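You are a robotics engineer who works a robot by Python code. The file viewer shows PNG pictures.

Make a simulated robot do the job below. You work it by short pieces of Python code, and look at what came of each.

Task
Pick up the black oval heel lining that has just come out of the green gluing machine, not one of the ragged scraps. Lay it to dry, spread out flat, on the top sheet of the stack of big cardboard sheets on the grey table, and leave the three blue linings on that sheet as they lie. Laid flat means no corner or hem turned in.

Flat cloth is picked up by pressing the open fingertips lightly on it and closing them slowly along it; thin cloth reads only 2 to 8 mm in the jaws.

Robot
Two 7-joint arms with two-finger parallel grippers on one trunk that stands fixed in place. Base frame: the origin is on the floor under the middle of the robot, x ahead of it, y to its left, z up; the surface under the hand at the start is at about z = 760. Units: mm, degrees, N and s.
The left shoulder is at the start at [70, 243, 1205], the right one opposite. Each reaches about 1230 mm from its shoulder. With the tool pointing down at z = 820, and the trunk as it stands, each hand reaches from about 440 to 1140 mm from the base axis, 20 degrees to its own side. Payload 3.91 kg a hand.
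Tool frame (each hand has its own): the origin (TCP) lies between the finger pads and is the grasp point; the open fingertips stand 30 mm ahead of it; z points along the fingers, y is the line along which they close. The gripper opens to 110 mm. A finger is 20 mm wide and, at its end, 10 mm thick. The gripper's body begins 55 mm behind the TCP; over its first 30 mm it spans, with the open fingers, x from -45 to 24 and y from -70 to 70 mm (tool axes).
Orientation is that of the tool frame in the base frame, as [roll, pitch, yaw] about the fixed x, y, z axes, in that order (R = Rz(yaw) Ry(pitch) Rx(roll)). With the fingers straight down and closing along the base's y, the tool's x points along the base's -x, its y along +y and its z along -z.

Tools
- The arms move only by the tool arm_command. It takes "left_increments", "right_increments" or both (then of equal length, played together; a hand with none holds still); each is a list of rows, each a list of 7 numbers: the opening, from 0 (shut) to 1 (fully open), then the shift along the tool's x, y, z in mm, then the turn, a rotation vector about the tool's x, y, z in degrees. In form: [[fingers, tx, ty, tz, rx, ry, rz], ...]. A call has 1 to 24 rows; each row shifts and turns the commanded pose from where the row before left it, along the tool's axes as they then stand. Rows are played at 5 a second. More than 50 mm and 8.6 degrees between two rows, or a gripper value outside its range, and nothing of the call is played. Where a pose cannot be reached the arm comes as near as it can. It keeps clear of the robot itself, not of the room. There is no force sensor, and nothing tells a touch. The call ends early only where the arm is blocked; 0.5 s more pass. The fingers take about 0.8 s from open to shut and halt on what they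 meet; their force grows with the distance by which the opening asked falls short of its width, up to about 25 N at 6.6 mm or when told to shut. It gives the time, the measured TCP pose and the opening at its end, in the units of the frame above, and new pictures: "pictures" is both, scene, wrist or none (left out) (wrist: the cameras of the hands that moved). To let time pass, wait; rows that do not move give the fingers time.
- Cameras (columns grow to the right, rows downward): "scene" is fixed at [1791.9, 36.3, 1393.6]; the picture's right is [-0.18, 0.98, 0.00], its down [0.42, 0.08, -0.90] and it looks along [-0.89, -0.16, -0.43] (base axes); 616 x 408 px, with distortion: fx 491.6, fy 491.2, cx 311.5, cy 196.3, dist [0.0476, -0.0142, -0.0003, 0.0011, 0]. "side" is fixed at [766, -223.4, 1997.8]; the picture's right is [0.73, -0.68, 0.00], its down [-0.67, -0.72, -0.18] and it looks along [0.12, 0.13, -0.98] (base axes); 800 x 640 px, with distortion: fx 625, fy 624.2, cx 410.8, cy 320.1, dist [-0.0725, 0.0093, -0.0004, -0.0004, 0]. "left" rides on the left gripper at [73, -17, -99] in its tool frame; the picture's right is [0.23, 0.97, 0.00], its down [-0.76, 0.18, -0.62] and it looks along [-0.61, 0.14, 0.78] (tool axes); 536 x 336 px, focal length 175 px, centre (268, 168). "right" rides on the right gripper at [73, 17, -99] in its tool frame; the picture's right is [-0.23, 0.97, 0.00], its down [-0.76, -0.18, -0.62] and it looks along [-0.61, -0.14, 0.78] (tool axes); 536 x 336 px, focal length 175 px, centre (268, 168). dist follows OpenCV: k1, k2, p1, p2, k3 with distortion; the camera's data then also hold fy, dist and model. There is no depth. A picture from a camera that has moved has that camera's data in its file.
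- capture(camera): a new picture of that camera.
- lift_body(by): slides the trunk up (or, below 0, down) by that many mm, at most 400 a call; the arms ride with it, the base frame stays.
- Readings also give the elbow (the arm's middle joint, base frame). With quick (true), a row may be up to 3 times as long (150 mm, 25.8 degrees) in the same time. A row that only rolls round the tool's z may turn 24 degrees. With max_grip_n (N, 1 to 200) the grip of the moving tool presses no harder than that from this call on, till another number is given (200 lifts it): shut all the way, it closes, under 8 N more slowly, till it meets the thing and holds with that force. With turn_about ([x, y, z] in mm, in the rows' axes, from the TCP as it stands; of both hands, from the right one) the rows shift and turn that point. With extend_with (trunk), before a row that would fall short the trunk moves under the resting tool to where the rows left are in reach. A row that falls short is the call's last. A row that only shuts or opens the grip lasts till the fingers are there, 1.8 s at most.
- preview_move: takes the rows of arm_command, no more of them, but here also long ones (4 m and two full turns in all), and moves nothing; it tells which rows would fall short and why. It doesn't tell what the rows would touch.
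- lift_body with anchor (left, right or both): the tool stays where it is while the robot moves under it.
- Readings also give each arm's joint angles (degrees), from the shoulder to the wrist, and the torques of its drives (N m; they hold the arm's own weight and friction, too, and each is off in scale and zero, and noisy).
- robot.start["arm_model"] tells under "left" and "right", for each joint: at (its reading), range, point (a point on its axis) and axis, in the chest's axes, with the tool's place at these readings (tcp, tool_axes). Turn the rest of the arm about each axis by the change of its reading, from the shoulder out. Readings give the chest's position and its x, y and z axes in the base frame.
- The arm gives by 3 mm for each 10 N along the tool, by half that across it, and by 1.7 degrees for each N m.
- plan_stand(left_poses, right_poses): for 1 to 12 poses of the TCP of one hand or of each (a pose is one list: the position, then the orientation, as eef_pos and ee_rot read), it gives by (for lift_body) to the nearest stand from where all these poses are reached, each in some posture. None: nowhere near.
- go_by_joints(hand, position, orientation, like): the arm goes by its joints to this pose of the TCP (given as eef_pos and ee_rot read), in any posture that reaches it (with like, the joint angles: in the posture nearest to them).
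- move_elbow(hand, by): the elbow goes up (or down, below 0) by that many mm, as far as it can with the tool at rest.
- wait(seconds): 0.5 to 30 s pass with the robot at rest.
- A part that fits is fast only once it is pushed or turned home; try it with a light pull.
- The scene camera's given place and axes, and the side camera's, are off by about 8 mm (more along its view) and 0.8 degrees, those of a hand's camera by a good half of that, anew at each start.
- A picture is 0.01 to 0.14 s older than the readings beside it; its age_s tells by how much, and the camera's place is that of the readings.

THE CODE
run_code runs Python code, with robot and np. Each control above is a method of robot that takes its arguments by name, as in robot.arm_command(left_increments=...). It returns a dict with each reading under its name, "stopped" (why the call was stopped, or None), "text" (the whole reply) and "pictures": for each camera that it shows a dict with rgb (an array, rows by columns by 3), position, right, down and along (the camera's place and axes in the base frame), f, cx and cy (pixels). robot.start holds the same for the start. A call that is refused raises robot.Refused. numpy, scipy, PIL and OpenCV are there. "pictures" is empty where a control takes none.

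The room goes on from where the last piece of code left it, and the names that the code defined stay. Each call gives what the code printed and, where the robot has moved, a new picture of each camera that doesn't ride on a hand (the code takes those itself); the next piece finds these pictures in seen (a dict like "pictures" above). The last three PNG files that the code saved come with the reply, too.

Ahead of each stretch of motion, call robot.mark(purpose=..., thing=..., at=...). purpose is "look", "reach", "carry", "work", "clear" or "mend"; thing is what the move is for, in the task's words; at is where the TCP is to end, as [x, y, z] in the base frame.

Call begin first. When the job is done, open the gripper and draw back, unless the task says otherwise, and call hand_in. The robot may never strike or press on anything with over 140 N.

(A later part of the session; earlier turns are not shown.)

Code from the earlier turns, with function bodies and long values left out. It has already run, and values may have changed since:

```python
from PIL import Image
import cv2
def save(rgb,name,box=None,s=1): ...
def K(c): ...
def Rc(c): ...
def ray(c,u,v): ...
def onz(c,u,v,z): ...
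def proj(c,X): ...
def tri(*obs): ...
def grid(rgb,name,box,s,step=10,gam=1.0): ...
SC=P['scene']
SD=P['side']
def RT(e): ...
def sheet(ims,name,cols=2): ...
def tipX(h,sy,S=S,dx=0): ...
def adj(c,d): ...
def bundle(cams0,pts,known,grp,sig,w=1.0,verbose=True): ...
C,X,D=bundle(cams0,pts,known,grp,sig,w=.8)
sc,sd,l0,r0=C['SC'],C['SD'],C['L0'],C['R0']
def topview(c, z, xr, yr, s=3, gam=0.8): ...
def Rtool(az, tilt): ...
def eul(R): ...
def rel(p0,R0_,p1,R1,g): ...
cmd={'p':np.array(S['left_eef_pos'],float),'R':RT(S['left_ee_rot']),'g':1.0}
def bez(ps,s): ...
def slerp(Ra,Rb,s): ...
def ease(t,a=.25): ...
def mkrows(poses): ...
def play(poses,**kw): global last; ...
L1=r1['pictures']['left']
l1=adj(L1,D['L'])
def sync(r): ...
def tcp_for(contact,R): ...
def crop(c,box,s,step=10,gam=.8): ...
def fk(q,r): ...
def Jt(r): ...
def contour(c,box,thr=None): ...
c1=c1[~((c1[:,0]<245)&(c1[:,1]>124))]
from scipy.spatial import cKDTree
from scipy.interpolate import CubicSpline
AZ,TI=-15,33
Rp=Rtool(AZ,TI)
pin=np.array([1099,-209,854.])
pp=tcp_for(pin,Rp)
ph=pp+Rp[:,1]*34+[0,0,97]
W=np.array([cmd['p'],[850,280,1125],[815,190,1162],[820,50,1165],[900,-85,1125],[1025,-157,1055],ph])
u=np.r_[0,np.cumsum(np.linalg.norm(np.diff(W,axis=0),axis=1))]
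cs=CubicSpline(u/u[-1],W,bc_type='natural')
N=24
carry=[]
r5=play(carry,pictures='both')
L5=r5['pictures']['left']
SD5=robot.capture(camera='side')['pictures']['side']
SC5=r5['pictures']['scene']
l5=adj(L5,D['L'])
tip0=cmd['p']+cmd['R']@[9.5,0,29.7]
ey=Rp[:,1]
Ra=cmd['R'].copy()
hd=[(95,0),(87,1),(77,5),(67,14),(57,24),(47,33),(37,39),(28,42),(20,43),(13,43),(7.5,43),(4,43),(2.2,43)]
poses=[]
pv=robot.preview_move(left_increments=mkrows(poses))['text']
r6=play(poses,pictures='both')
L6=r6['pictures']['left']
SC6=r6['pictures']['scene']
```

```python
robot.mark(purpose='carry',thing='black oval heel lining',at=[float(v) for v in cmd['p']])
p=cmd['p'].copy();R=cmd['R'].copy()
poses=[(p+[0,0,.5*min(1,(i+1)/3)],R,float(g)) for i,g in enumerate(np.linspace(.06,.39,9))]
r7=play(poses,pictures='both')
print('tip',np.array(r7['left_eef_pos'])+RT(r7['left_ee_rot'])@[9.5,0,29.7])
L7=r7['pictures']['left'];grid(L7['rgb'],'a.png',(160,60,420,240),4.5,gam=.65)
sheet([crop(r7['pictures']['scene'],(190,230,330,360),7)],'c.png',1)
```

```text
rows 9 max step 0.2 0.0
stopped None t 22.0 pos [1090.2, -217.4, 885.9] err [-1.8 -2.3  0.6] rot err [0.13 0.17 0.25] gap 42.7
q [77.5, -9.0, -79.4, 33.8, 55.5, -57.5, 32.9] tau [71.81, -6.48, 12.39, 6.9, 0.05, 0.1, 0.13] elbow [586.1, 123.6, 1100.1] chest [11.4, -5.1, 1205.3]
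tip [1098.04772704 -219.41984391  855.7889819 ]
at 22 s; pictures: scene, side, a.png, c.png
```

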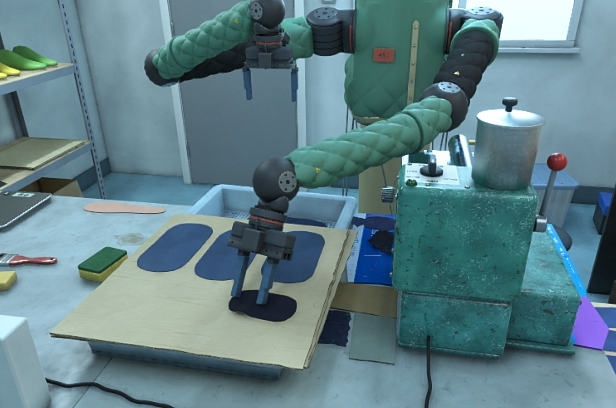

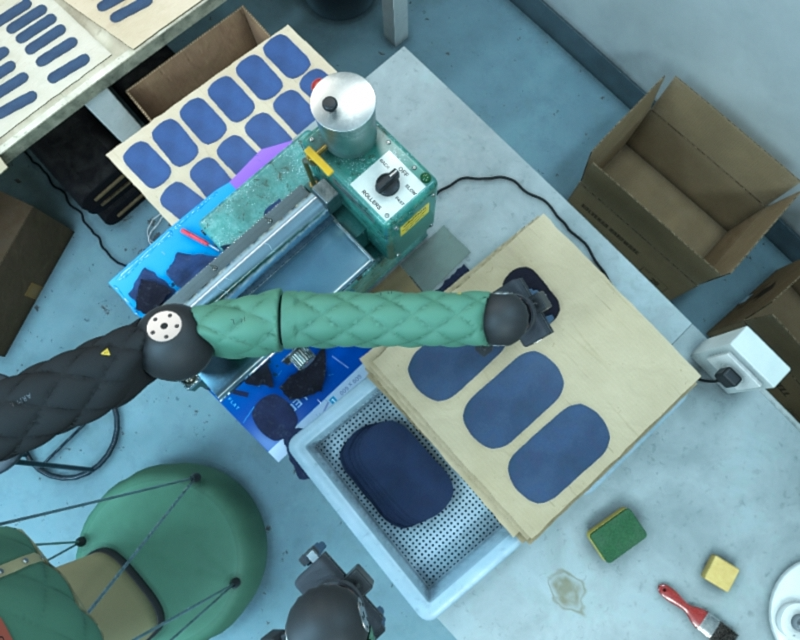

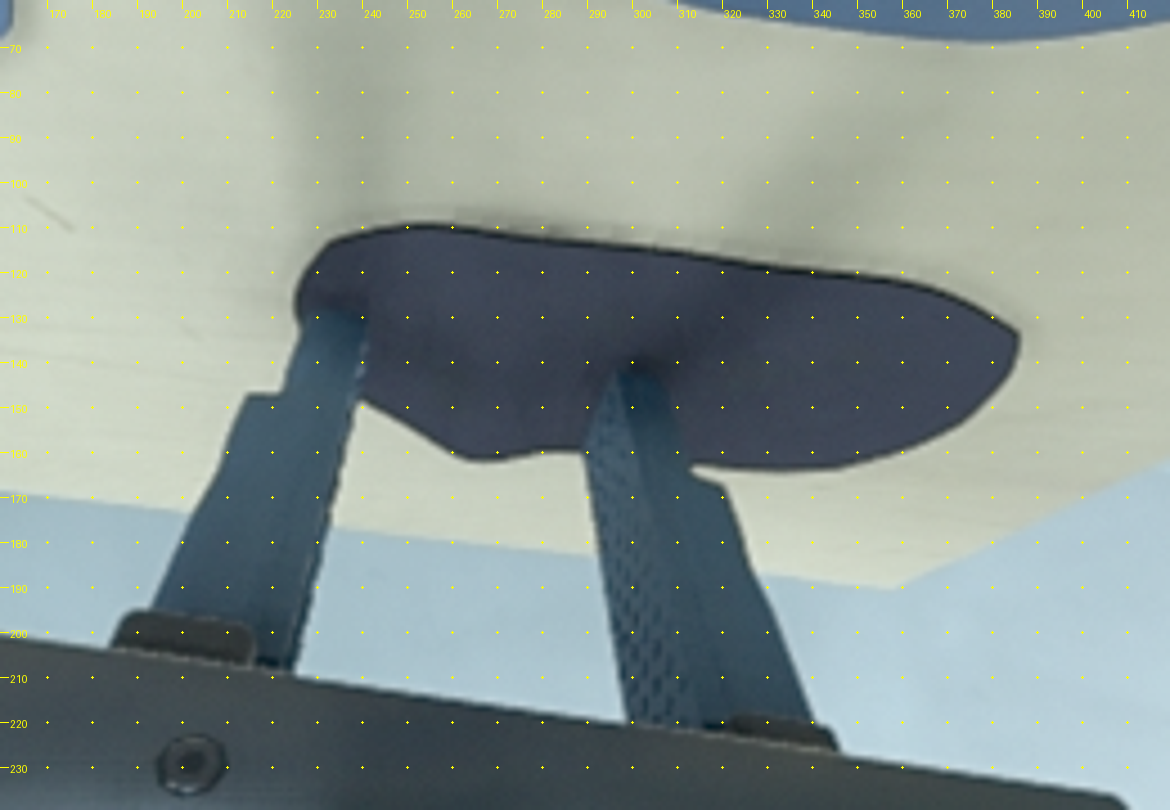

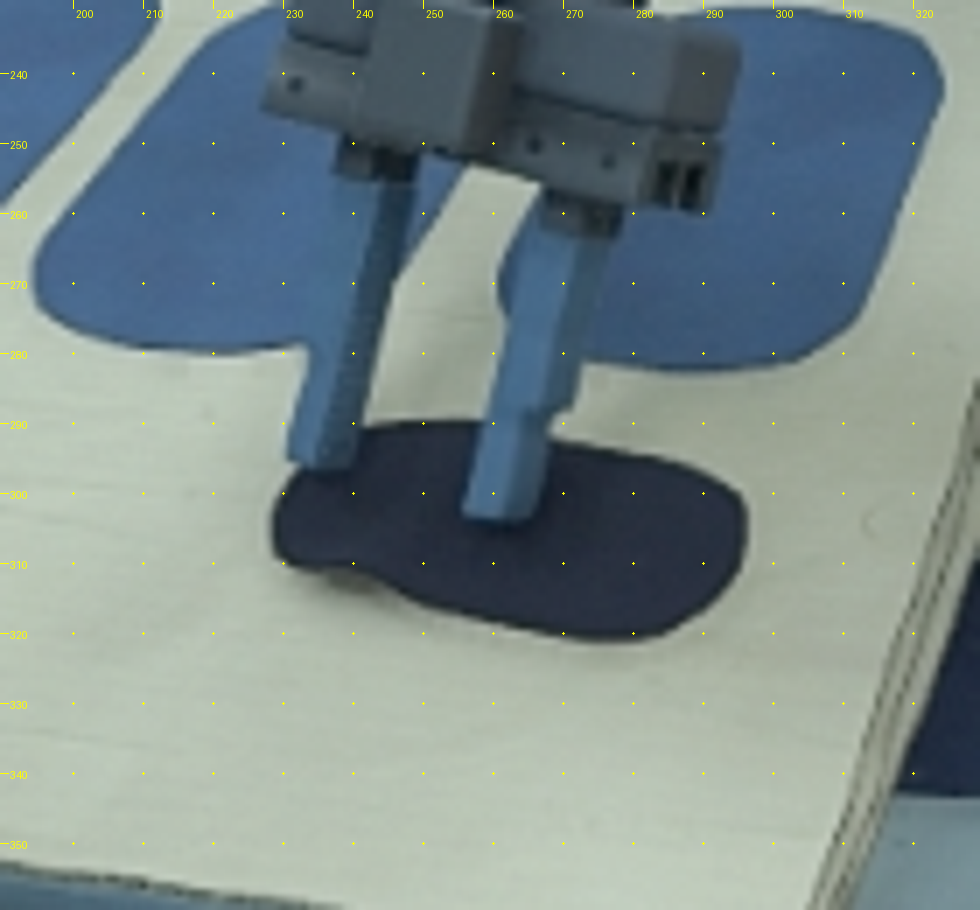

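```python
p=cmd['p'].copy();R=cmd['R'].copy()
poses=[(p,R,.42),(p,R,.45),(p,R,.45)]
r8=play(poses,pictures='both')
L8=r8['pictures']['left'];grid(L8['rgb'],'a.png',(160,60,420,240),4.5,gam=.65)
sheet([crop(r8['pictures']['scene'],(190,230,330,360),7)],'c.png',1)
```

```text
rows 3 max step 0.0 0.0
stopped None t 22.8 pos [1090.0, -217.7, 885.9] err [-2.  -2.6  0.6] rot err [0.18 0.36 0.25] gap 48.9
q [77.6, -9.1, -79.4, 33.7, 55.5, -57.6, 32.9] tau [73.01, -6.46, 12.17, 7.06, 0.1, 0.13, 0.24] elbow [587.0, 120.0, 1100.8] chest [11.4, -5.2, 1205.3]
at 23 s; pictures: scene, side, a.png, c.png
```

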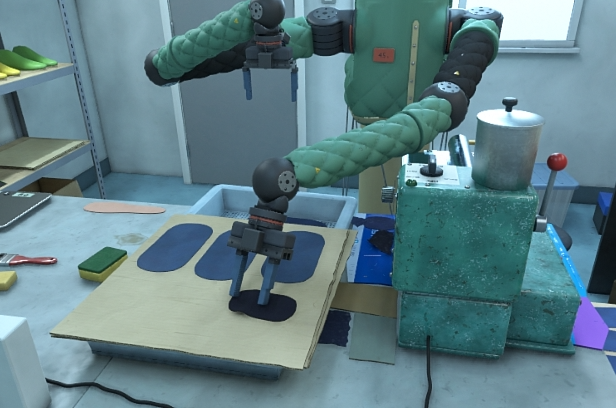

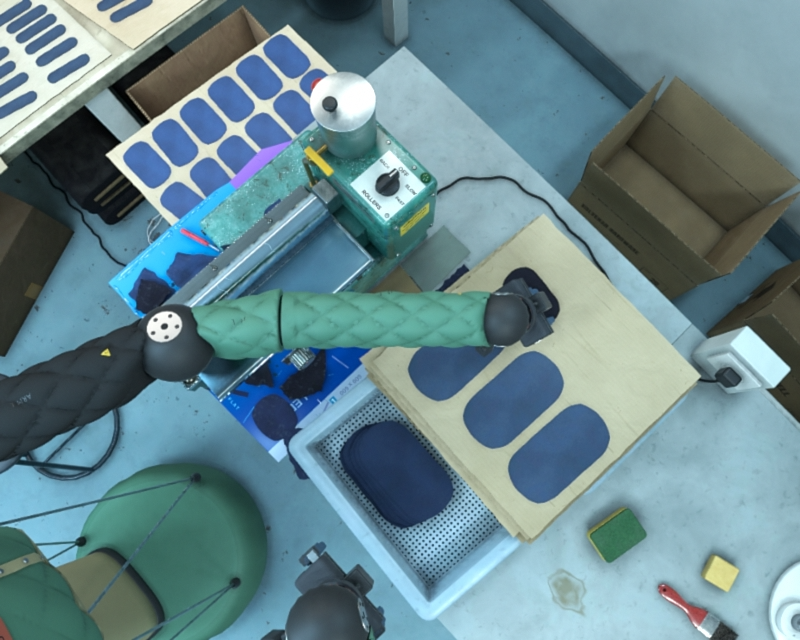

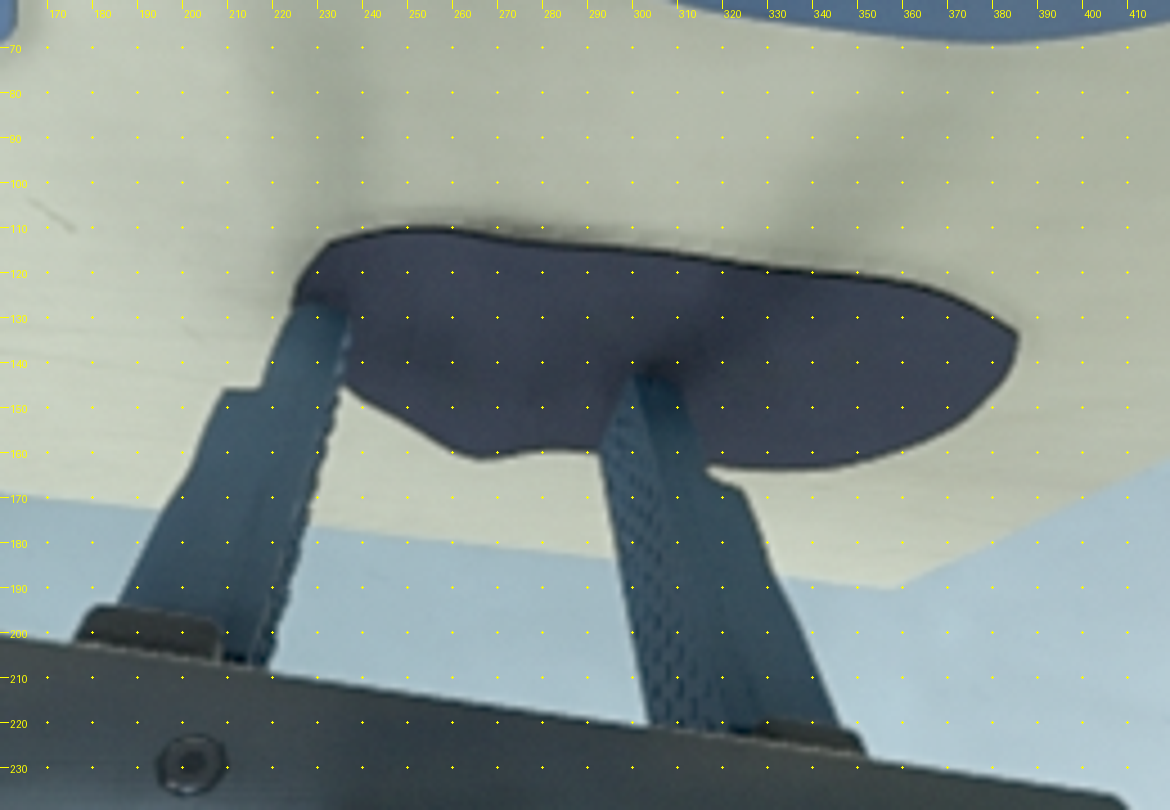

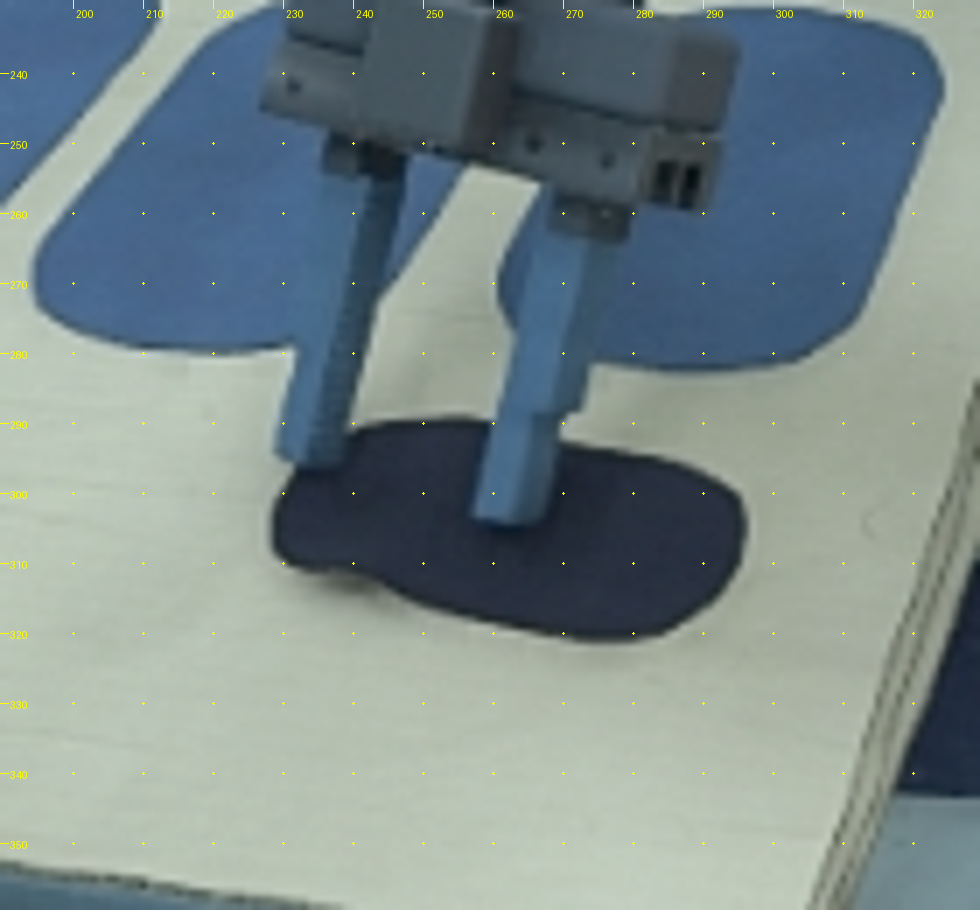

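```python
p=cmd['p'].copy();R=cmd['R'].copy()
back=-np.array([np.cos(np.radians(AZ)),np.sin(np.radians(AZ)),0])
poses=[(p+[0,0,h]+back*b,R,.45) for h,b in [(3,0),(10,0),(21,1),(32,3),(38,5)]]
robot.mark(purpose='clear',thing='black oval heel lining',at=[float(v) for v in poses[-1][0]])
r9=play(poses,pictures='both')
L9=r9['pictures']['left'];grid(L9['rgb'],'a.png',(160,30,420,210),4.5,gam=.65)
sheet([crop(r9['pictures']['scene'],(190,230,330,360),7)],'c.png',1)
l9=adj(L9,D['L'])
sheet([topview(c,854.5,(1020,1190),(-290,-90),s=3.2,gam=.8) for c in (dict(sc,rgb=r9['pictures']['scene']['rgb']),l9)],'b.png',2)
```

```text
rows 5 max step 11.2 0.0
stopped None t 24.2 pos [1085.1, -215.7, 923.7] err [-2.  -1.9  0.4] rot err [0.18 0.36 0.25] gap 49.5
q [79.9, -7.0, -80.6, 38.2, 57.2, -60.2, 34.9] tau [75.93, -5.92, 14.98, 6.99, -0.24, 0.33, 0.02] elbow [595.5, 140.4, 1119.0] chest [12.0, -5.3, 1203.6]
at 24 s; pictures: scene, side, a.png, c.png, b.png
```

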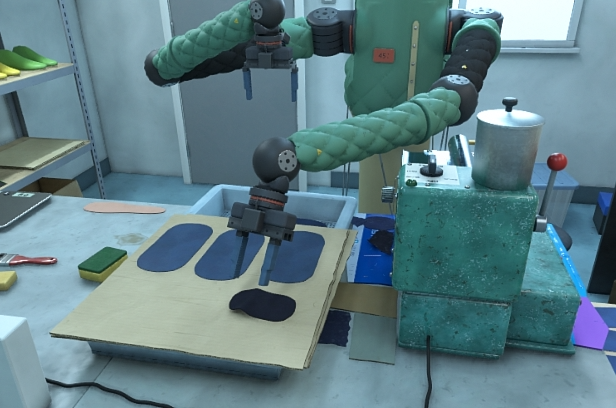

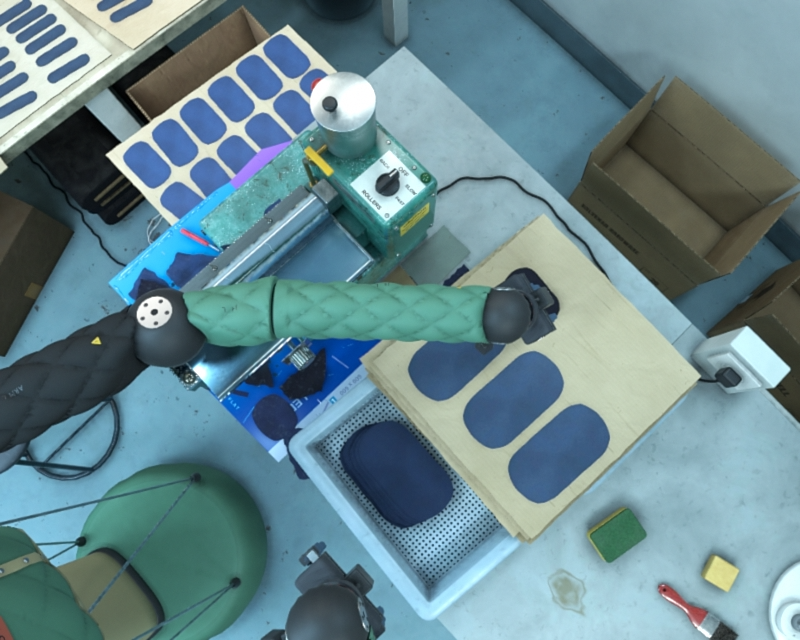

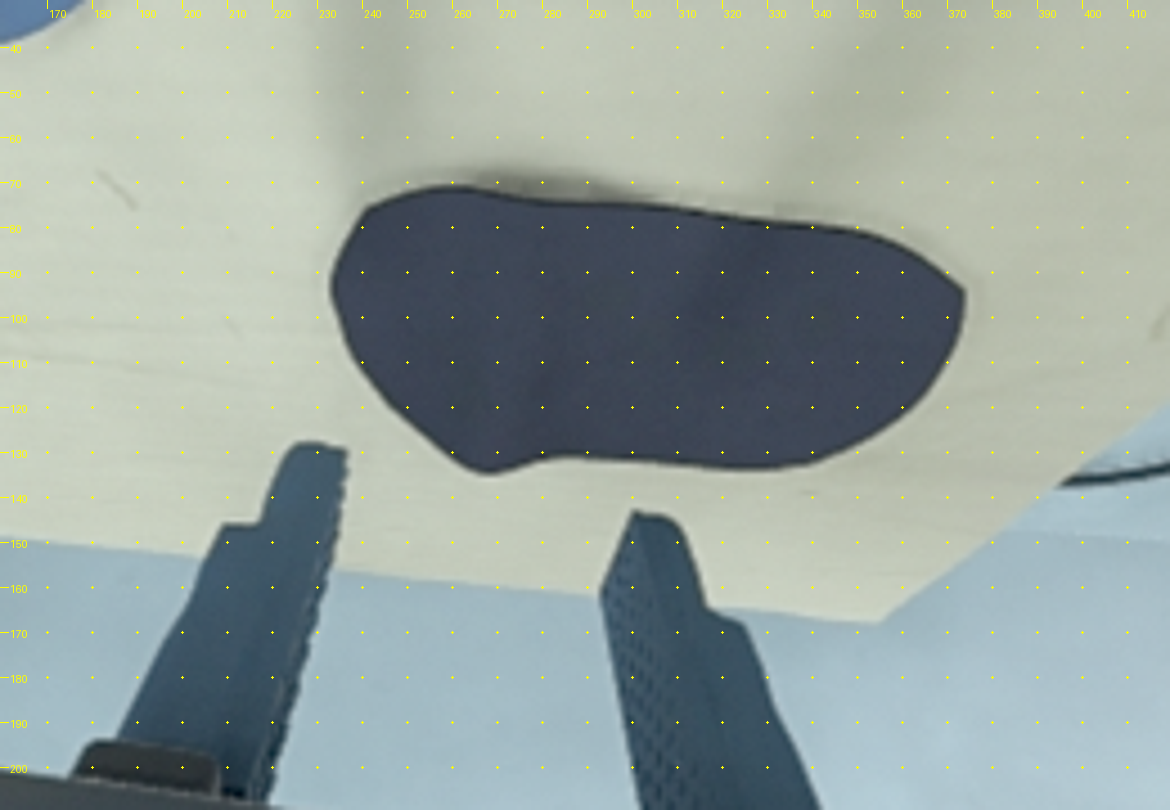

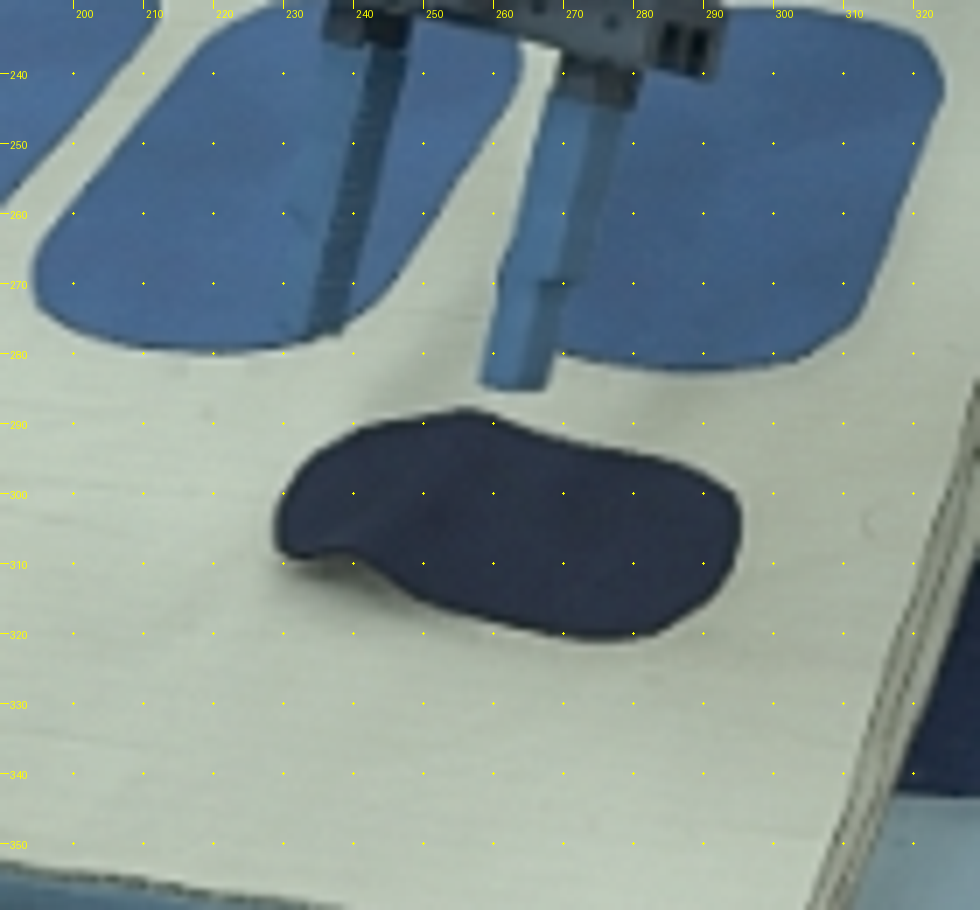

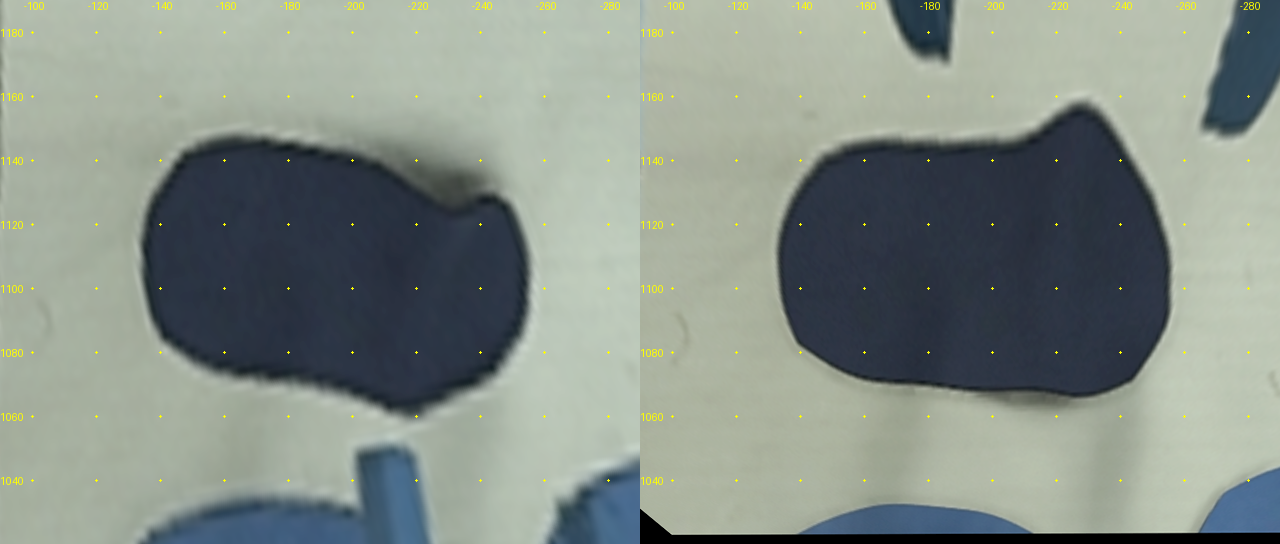

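```python
print('far crest',tri((sc,238.5,308),(l9,267.5,134.5)))
print('near crest',tri((sc,256.5,288),(l9,279,74)))
import time; time.sleep(2.5)
a=robot.capture(camera='left');b=robot.capture(camera='scene');print(a['text'],a.get('clock'))
L10=a['pictures']['left'];SC10=b['pictures']['scene']
sheet([crop(L9,(220,55,390,150),4.5,gam=.65),crop(L10,(220,55,390,150),4.5,gam=.65),crop(r9['pictures']['scene'],(215,275,310,330),8,gam=.65),crop(SC10,(215,275,310,330),8,gam=.65)],'a.png')
ca=contour(L9,(225,62,382,140),90);cb=contour(L10,(225,62,382,140),90)
print(L9['rgb'][100,300],L9['rgb'][60,300]);d=cKDTree(ca).query(cb)[0];print(d.mean(),d.max())
for nm,cam,cc in (('before',l1,contour(L1,(235,72,372,147),70)),):
    A=np.array([onz(cam,u,v,886.5)[:2] for u,v in c1],np.float32);print(nm,cv2.minAreaRect(A),cv2.contourArea(cv2.convexHull(A)))
A=np.array([onz(l9,u,v,854.5)[:2] for u,v in cb],np.float32);print(cv2.minAreaRect(A),cv2.contourArea(A))
```

```text
far crest (array([1137.9, -226.2,  865.9]), [0.9, 0.9])
near crest (array([1065.5, -215.2,  858.1]), [1.7, 1.7])
taken None
[29 35 48] [163 172 152]
0.24827767636785686 3.25
before ((950.2664184570312, 293.3684387207031), (126.0154800415039, 76.79847717285156), 10.537789344787598) 8563.06730863545
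((1105.613037109375, -194.32376098632812), (90.47886657714844, 121.59423065185547), 10.107722282409668) 8782.449220392853
at 24 s; pictures: a.png
```

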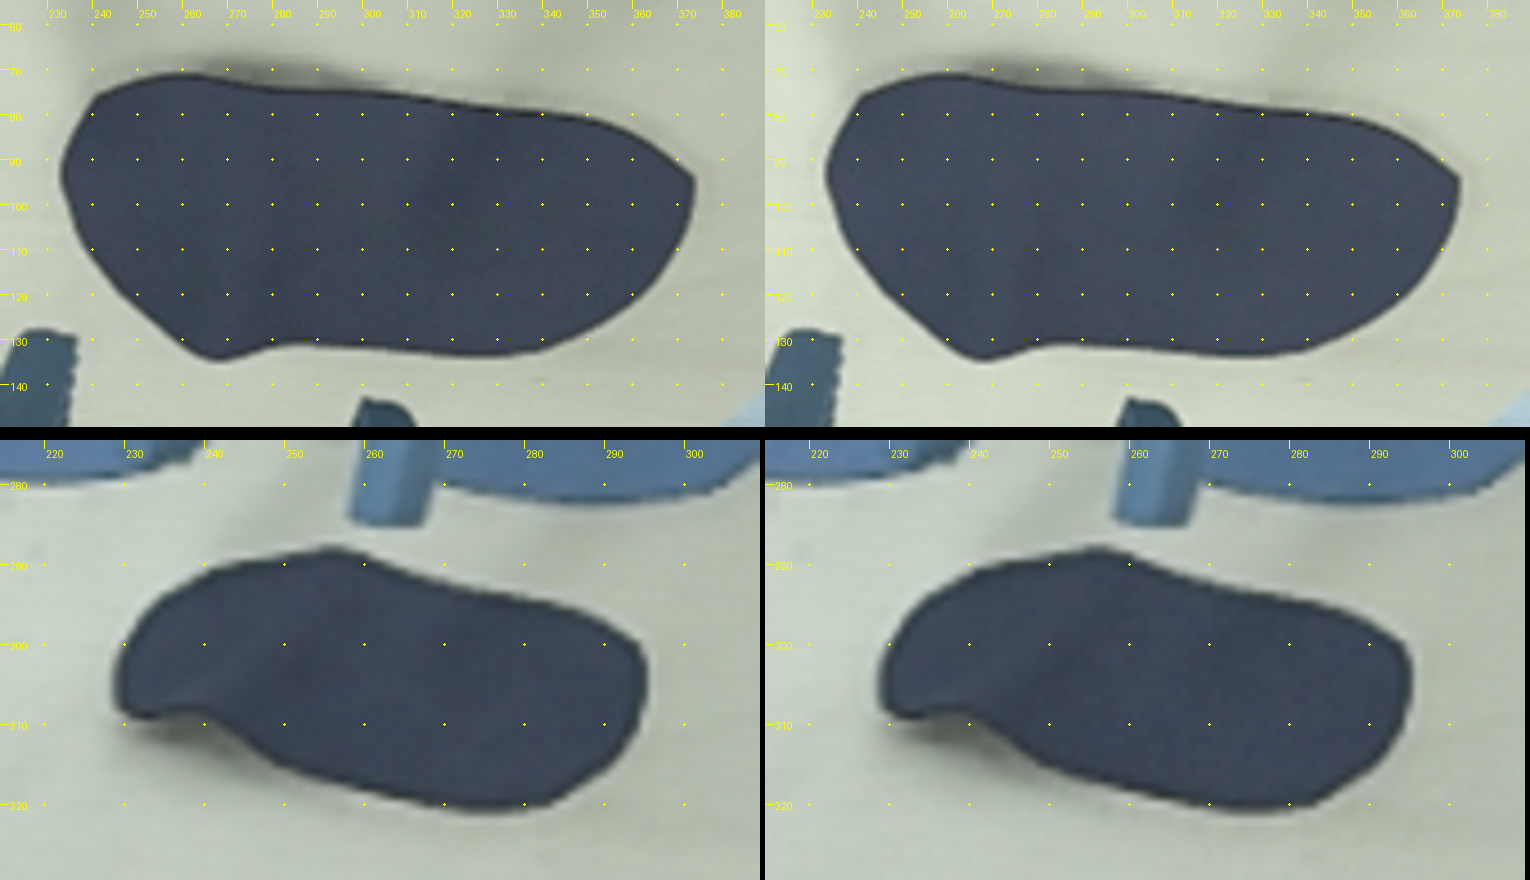

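```python
sync(r9)
Rq=Rtool(-15,42);Ra=cmd['R'].copy();t0=cmd['p']+Ra@[9.5,0,29.7]
tq=np.array([1127,-224.5,853.6])
poses=[]
for s,k,g in [(.08,.1,.34),(.22,.32,.22),(.4,.58,.1),(.56,.82,.02),(.7,1,.02),(.81,1,.02),(.9,1,.02),(.96,1,.02),(1,1,.02),(1,1,.02),(1,1,.02)]:
    R=slerp(Ra,Rq,k);c=bez([t0,tq+[-3,1,40],tq+[0,0,26],tq],s);poses.append((tcp_for(c,R),R,g));print(c.round(1))
pv=robot.preview_move(left_increments=mkrows(poses))['text'];print(pv)
assert 'every row' in pv
robot.mark(purpose='work',thing='black oval heel lining',at=[float(v) for v in poses[-1][0]])
r11=play(poses,pictures='both')
print('tip',np.array(r11['left_eef_pos'])+RT(r11['left_ee_rot'])@[9.5,0,29.7])
L11=r11['pictures']['left'];grid(L11['rgb'],'a.png',(170,50,450,220),4.2,gam=.65)
sheet([crop(r11['pictures']['scene'],(190,230,330,360),7,gam=.65)],'c.png',1)
```

```text
[1099.8 -219.   893.3]
[1109.6 -220.9  891.6]
[1118.3 -222.6  887. ]
[1123.1 -223.6  880.8]
[1125.5 -224.1  873.7]
[1126.5 -224.4  867.1]
[1126.9 -224.5  861. ]
[1127.  -224.5  856.7]
[1127.  -224.5  853.6]
[1127.  -224.5  853.6]
[1127.  -224.5  853.6]
rows 11 max step 9.1 2.4
every row is in reach
rows 11 max step 9.1 2.4
stopped None t 27.0 pos [1115.3, -221.4, 886.1] err [ 0.7 -0.2  4.1] rot err [-0.22 -0.25 -0.03] gap 1.8
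q [77.2, -9.5, -81.7, 32.0, 50.5, -47.4, 36.8] tau [58.47, -4.82, 12.79, 6.42, -0.02, 0.3, 0.12] elbow [585.3, 116.3, 1092.9] chest [10.9, -6.6, 1205.3]
tip [1127.79936855 -224.83310432  857.73947143]
at 27 s; pictures: scene, side, a.png, c.png
```

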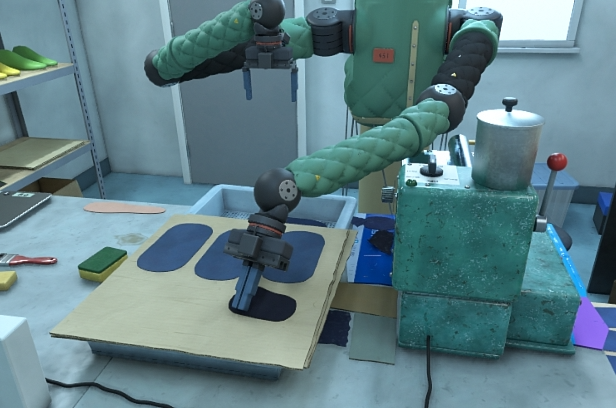

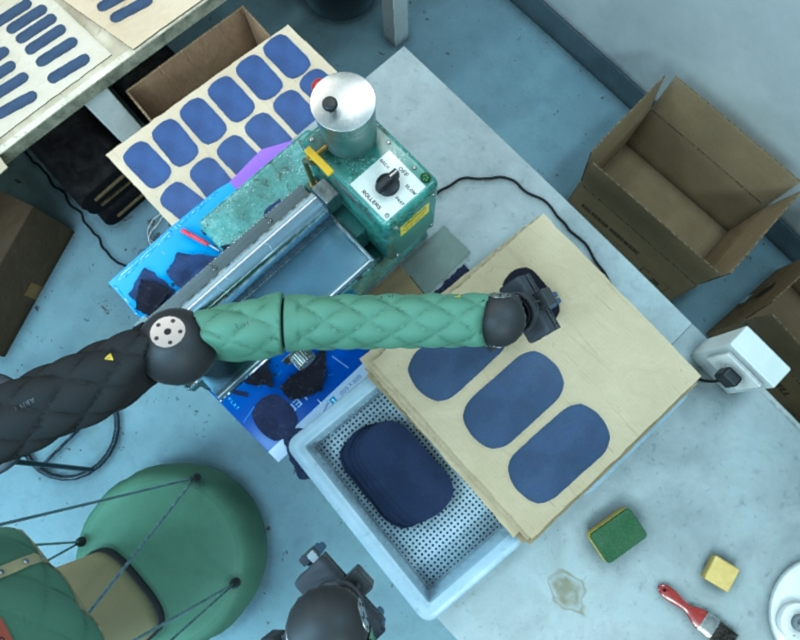

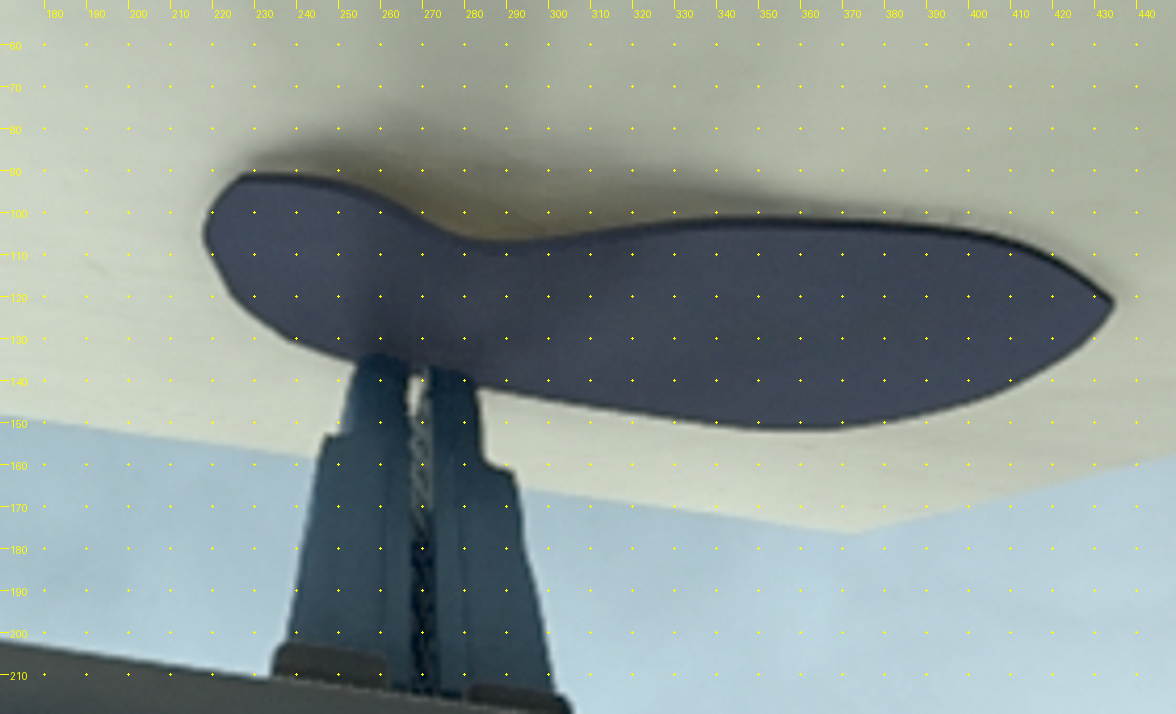

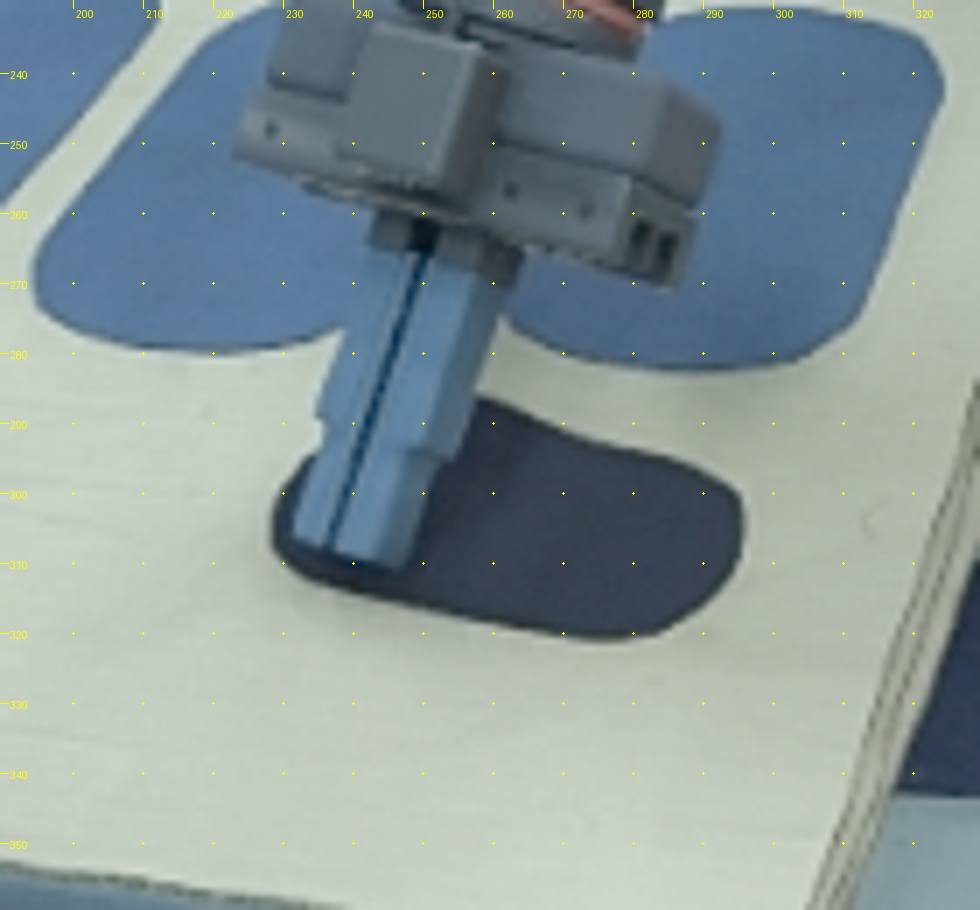

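```python
p=cmd['p'].copy();R=cmd['R'].copy()
poses=[(p+[0,0,h]+back*b,R,.02) for h,b in [(4,0),(9,0),(18,2),(28,8),(35,16),(38,22)]]
robot.mark(purpose='clear',thing='black oval heel lining',at=[float(v) for v in poses[-1][0]])
r12=play(poses,pictures='both')
L12=r12['pictures']['left'];grid(L12['rgb'],'a.png',(170,30,430,200),4.5,gam=.65)
sheet([crop(r12['pictures']['scene'],(190,230,330,360),7,gam=.65)],'c.png',1)
l12=adj(L12,D['L'])
sheet([topview(c,854.5,(1020,1190),(-290,-90),s=3.2,gam=.8) for c in (dict(sc,rgb=r12['pictures']['scene']['rgb']),l12)],'b.png',2)
```

```text
rows 6 max step 11.7 0.0
stopped None t 29.3 pos [1093.0, -213.7, 923.2] err [-0.4  1.8  3.2] rot err [-0.27 -0.14 -0.  ] gap 2.0
q [79.3, -3.8, -83.9, 44.5, 50.0, -52.7, 43.4] tau [75.59, -4.22, 17.07, 6.86, -0.13, 0.49, 0.16] elbow [598.7, 169.0, 1107.3] chest [12.3, -4.9, 1201.6]
at 29 s; pictures: scene, side, a.png, c.png, b.png
```

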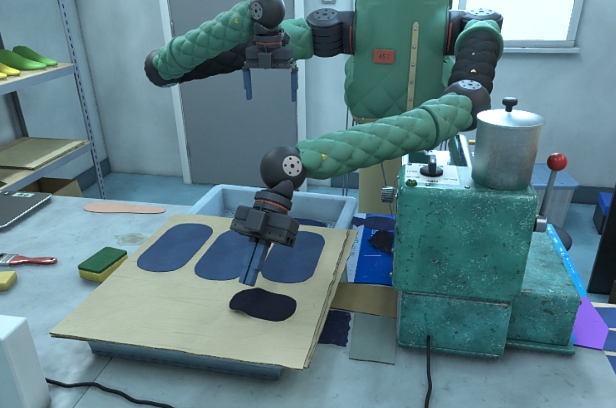

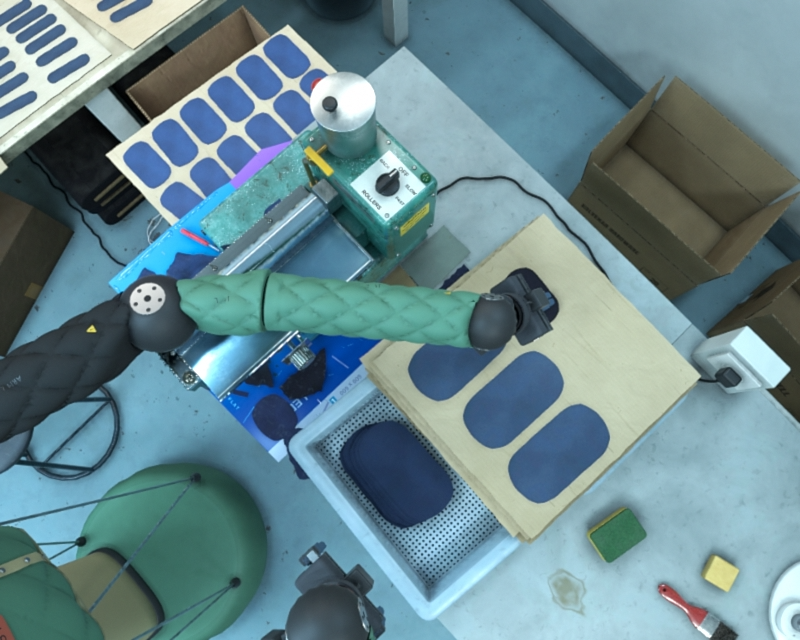

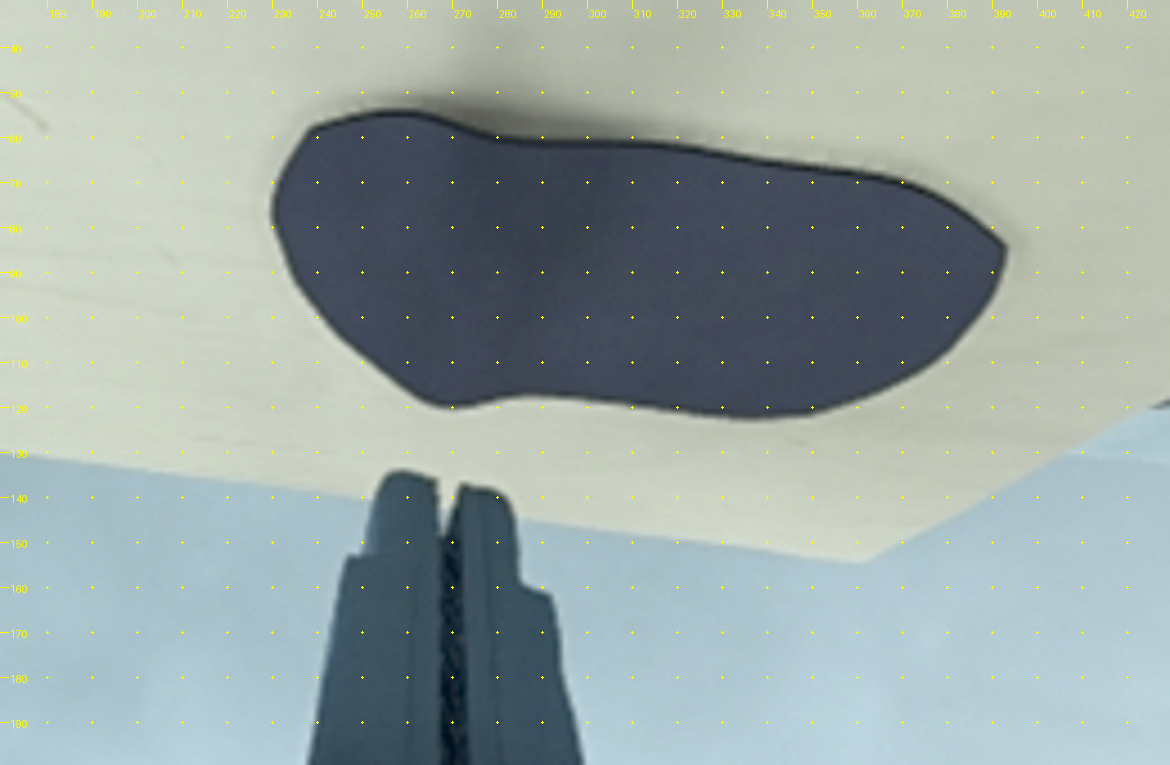

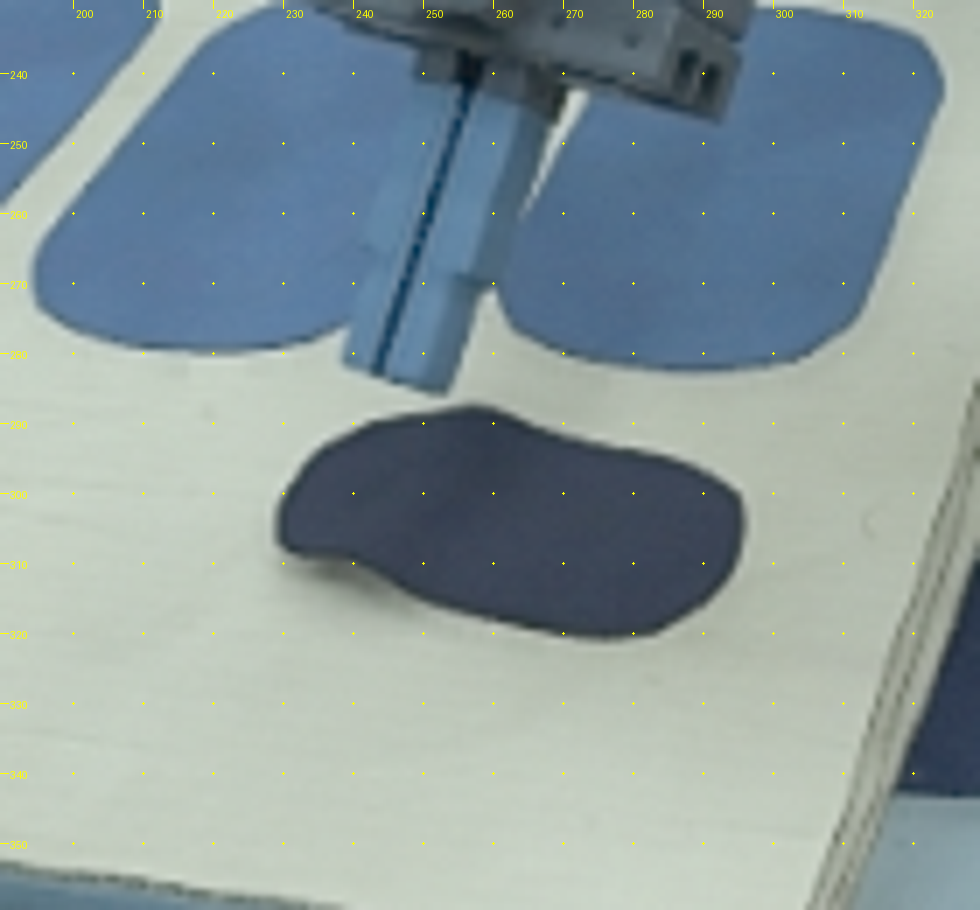

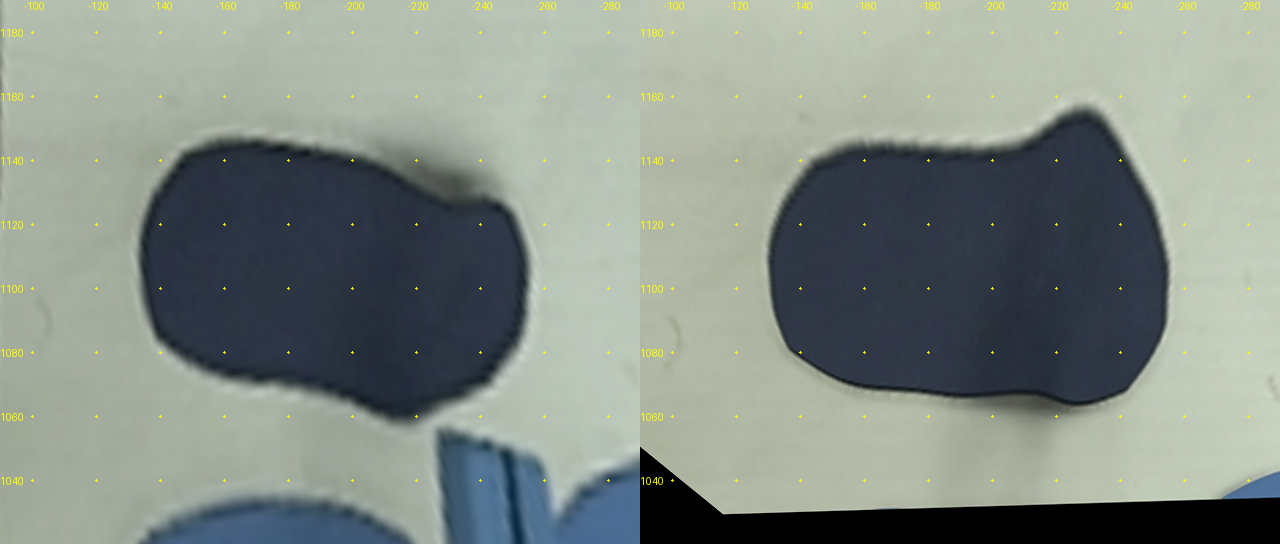

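```python
print('far crest',tri((sc,238.5,309),(l12,269,120)),'near crest',tri((sc,257,287.5),(l12,280,60.5)))
sync(r12)
pa=cmd['p'].copy();Ra=cmd['R'].copy();pe=np.array([880,-100,1130.]);Re=Rtool(-15,22)
N=12;poses=[]
for i in range(1,N+1):
    s=ease(i/N,.3);poses.append((bez([pa,pa+[-50,15,120],pe],s),slerp(Ra,Re,s),float(min(1,.02+1.3*s))))
pv=robot.preview_move(left_increments=mkrows(poses))['text'];print(pv)
assert 'every row' in pv
robot.mark(purpose='clear',thing='black oval heel lining',at=[float(v) for v in pe])
r13=play(poses,pictures='both')
SD13=robot.capture(camera='side')['pictures']['side'];SC13=r13['pictures']['scene']
sheet([topview(dict(sd,rgb=SD13['rgb']),854,(740,1300),(-580,0),s=1.3,gam=.9),topview(dict(sc,rgb=SC13['rgb']),854,(740,1300),(-580,0),s=1.3,gam=.9)],'a.png')
df=lambda a,b:np.clip(np.abs(np.asarray(a,float)/np.mean(a)-np.asarray(b,float)/np.mean(b))*250,0,255)
sheet([Image.fromarray(df(SD13['rgb'],SD['rgb']).astype(np.uint8)),Image.fromarray(df(SC13['rgb'],SC['rgb']).astype(np.uint8))],'b.png')
sheet([crop(SD13,(490,250,580,340),7,gam=.65),crop(SC13,(215,260,305,350),7,gam=.65)],'c.png')
cc=contour(SD13,(498,260,568,328),110);A=np.array([onz(sd,u,v,855.5)[:2] for u,v in cc],np.float32);print(cv2.minAreaRect(A),cv2.contourArea(A))
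```

```text
far crest (array([1137.7, -226.1,  863.4]), [1.2, 1.2]) near crest (array([1064.1, -214.7,  858.2]), [1.6, 1.6])
rows 12 max step 42.3 2.4
every row is in reach
rows 12 max step 42.3 2.4
stopped None t 32.2 pos [880.1, -99.5, 1127.5] err [ 0.1  0.5 -2.5] rot err [-0.1  -0.39 -0.  ] gap 107.8
q [88.8, 17.3, -77.1, 87.9, 69.7, -89.0, 53.4] tau [68.89, -0.31, 24.64, 2.75, -0.05, 0.05, 0.16] elbow [600.7, 370.1, 1207.2] chest [12.4, -3.7, 1206.9]
((1104.2705078125, -194.09259033203125), (121.30318450927734, 75.46650695800781), 84.74944305419922) 8006.7453913502395
at 32 s; pictures: scene, side, a.png, b.png, c.png
```

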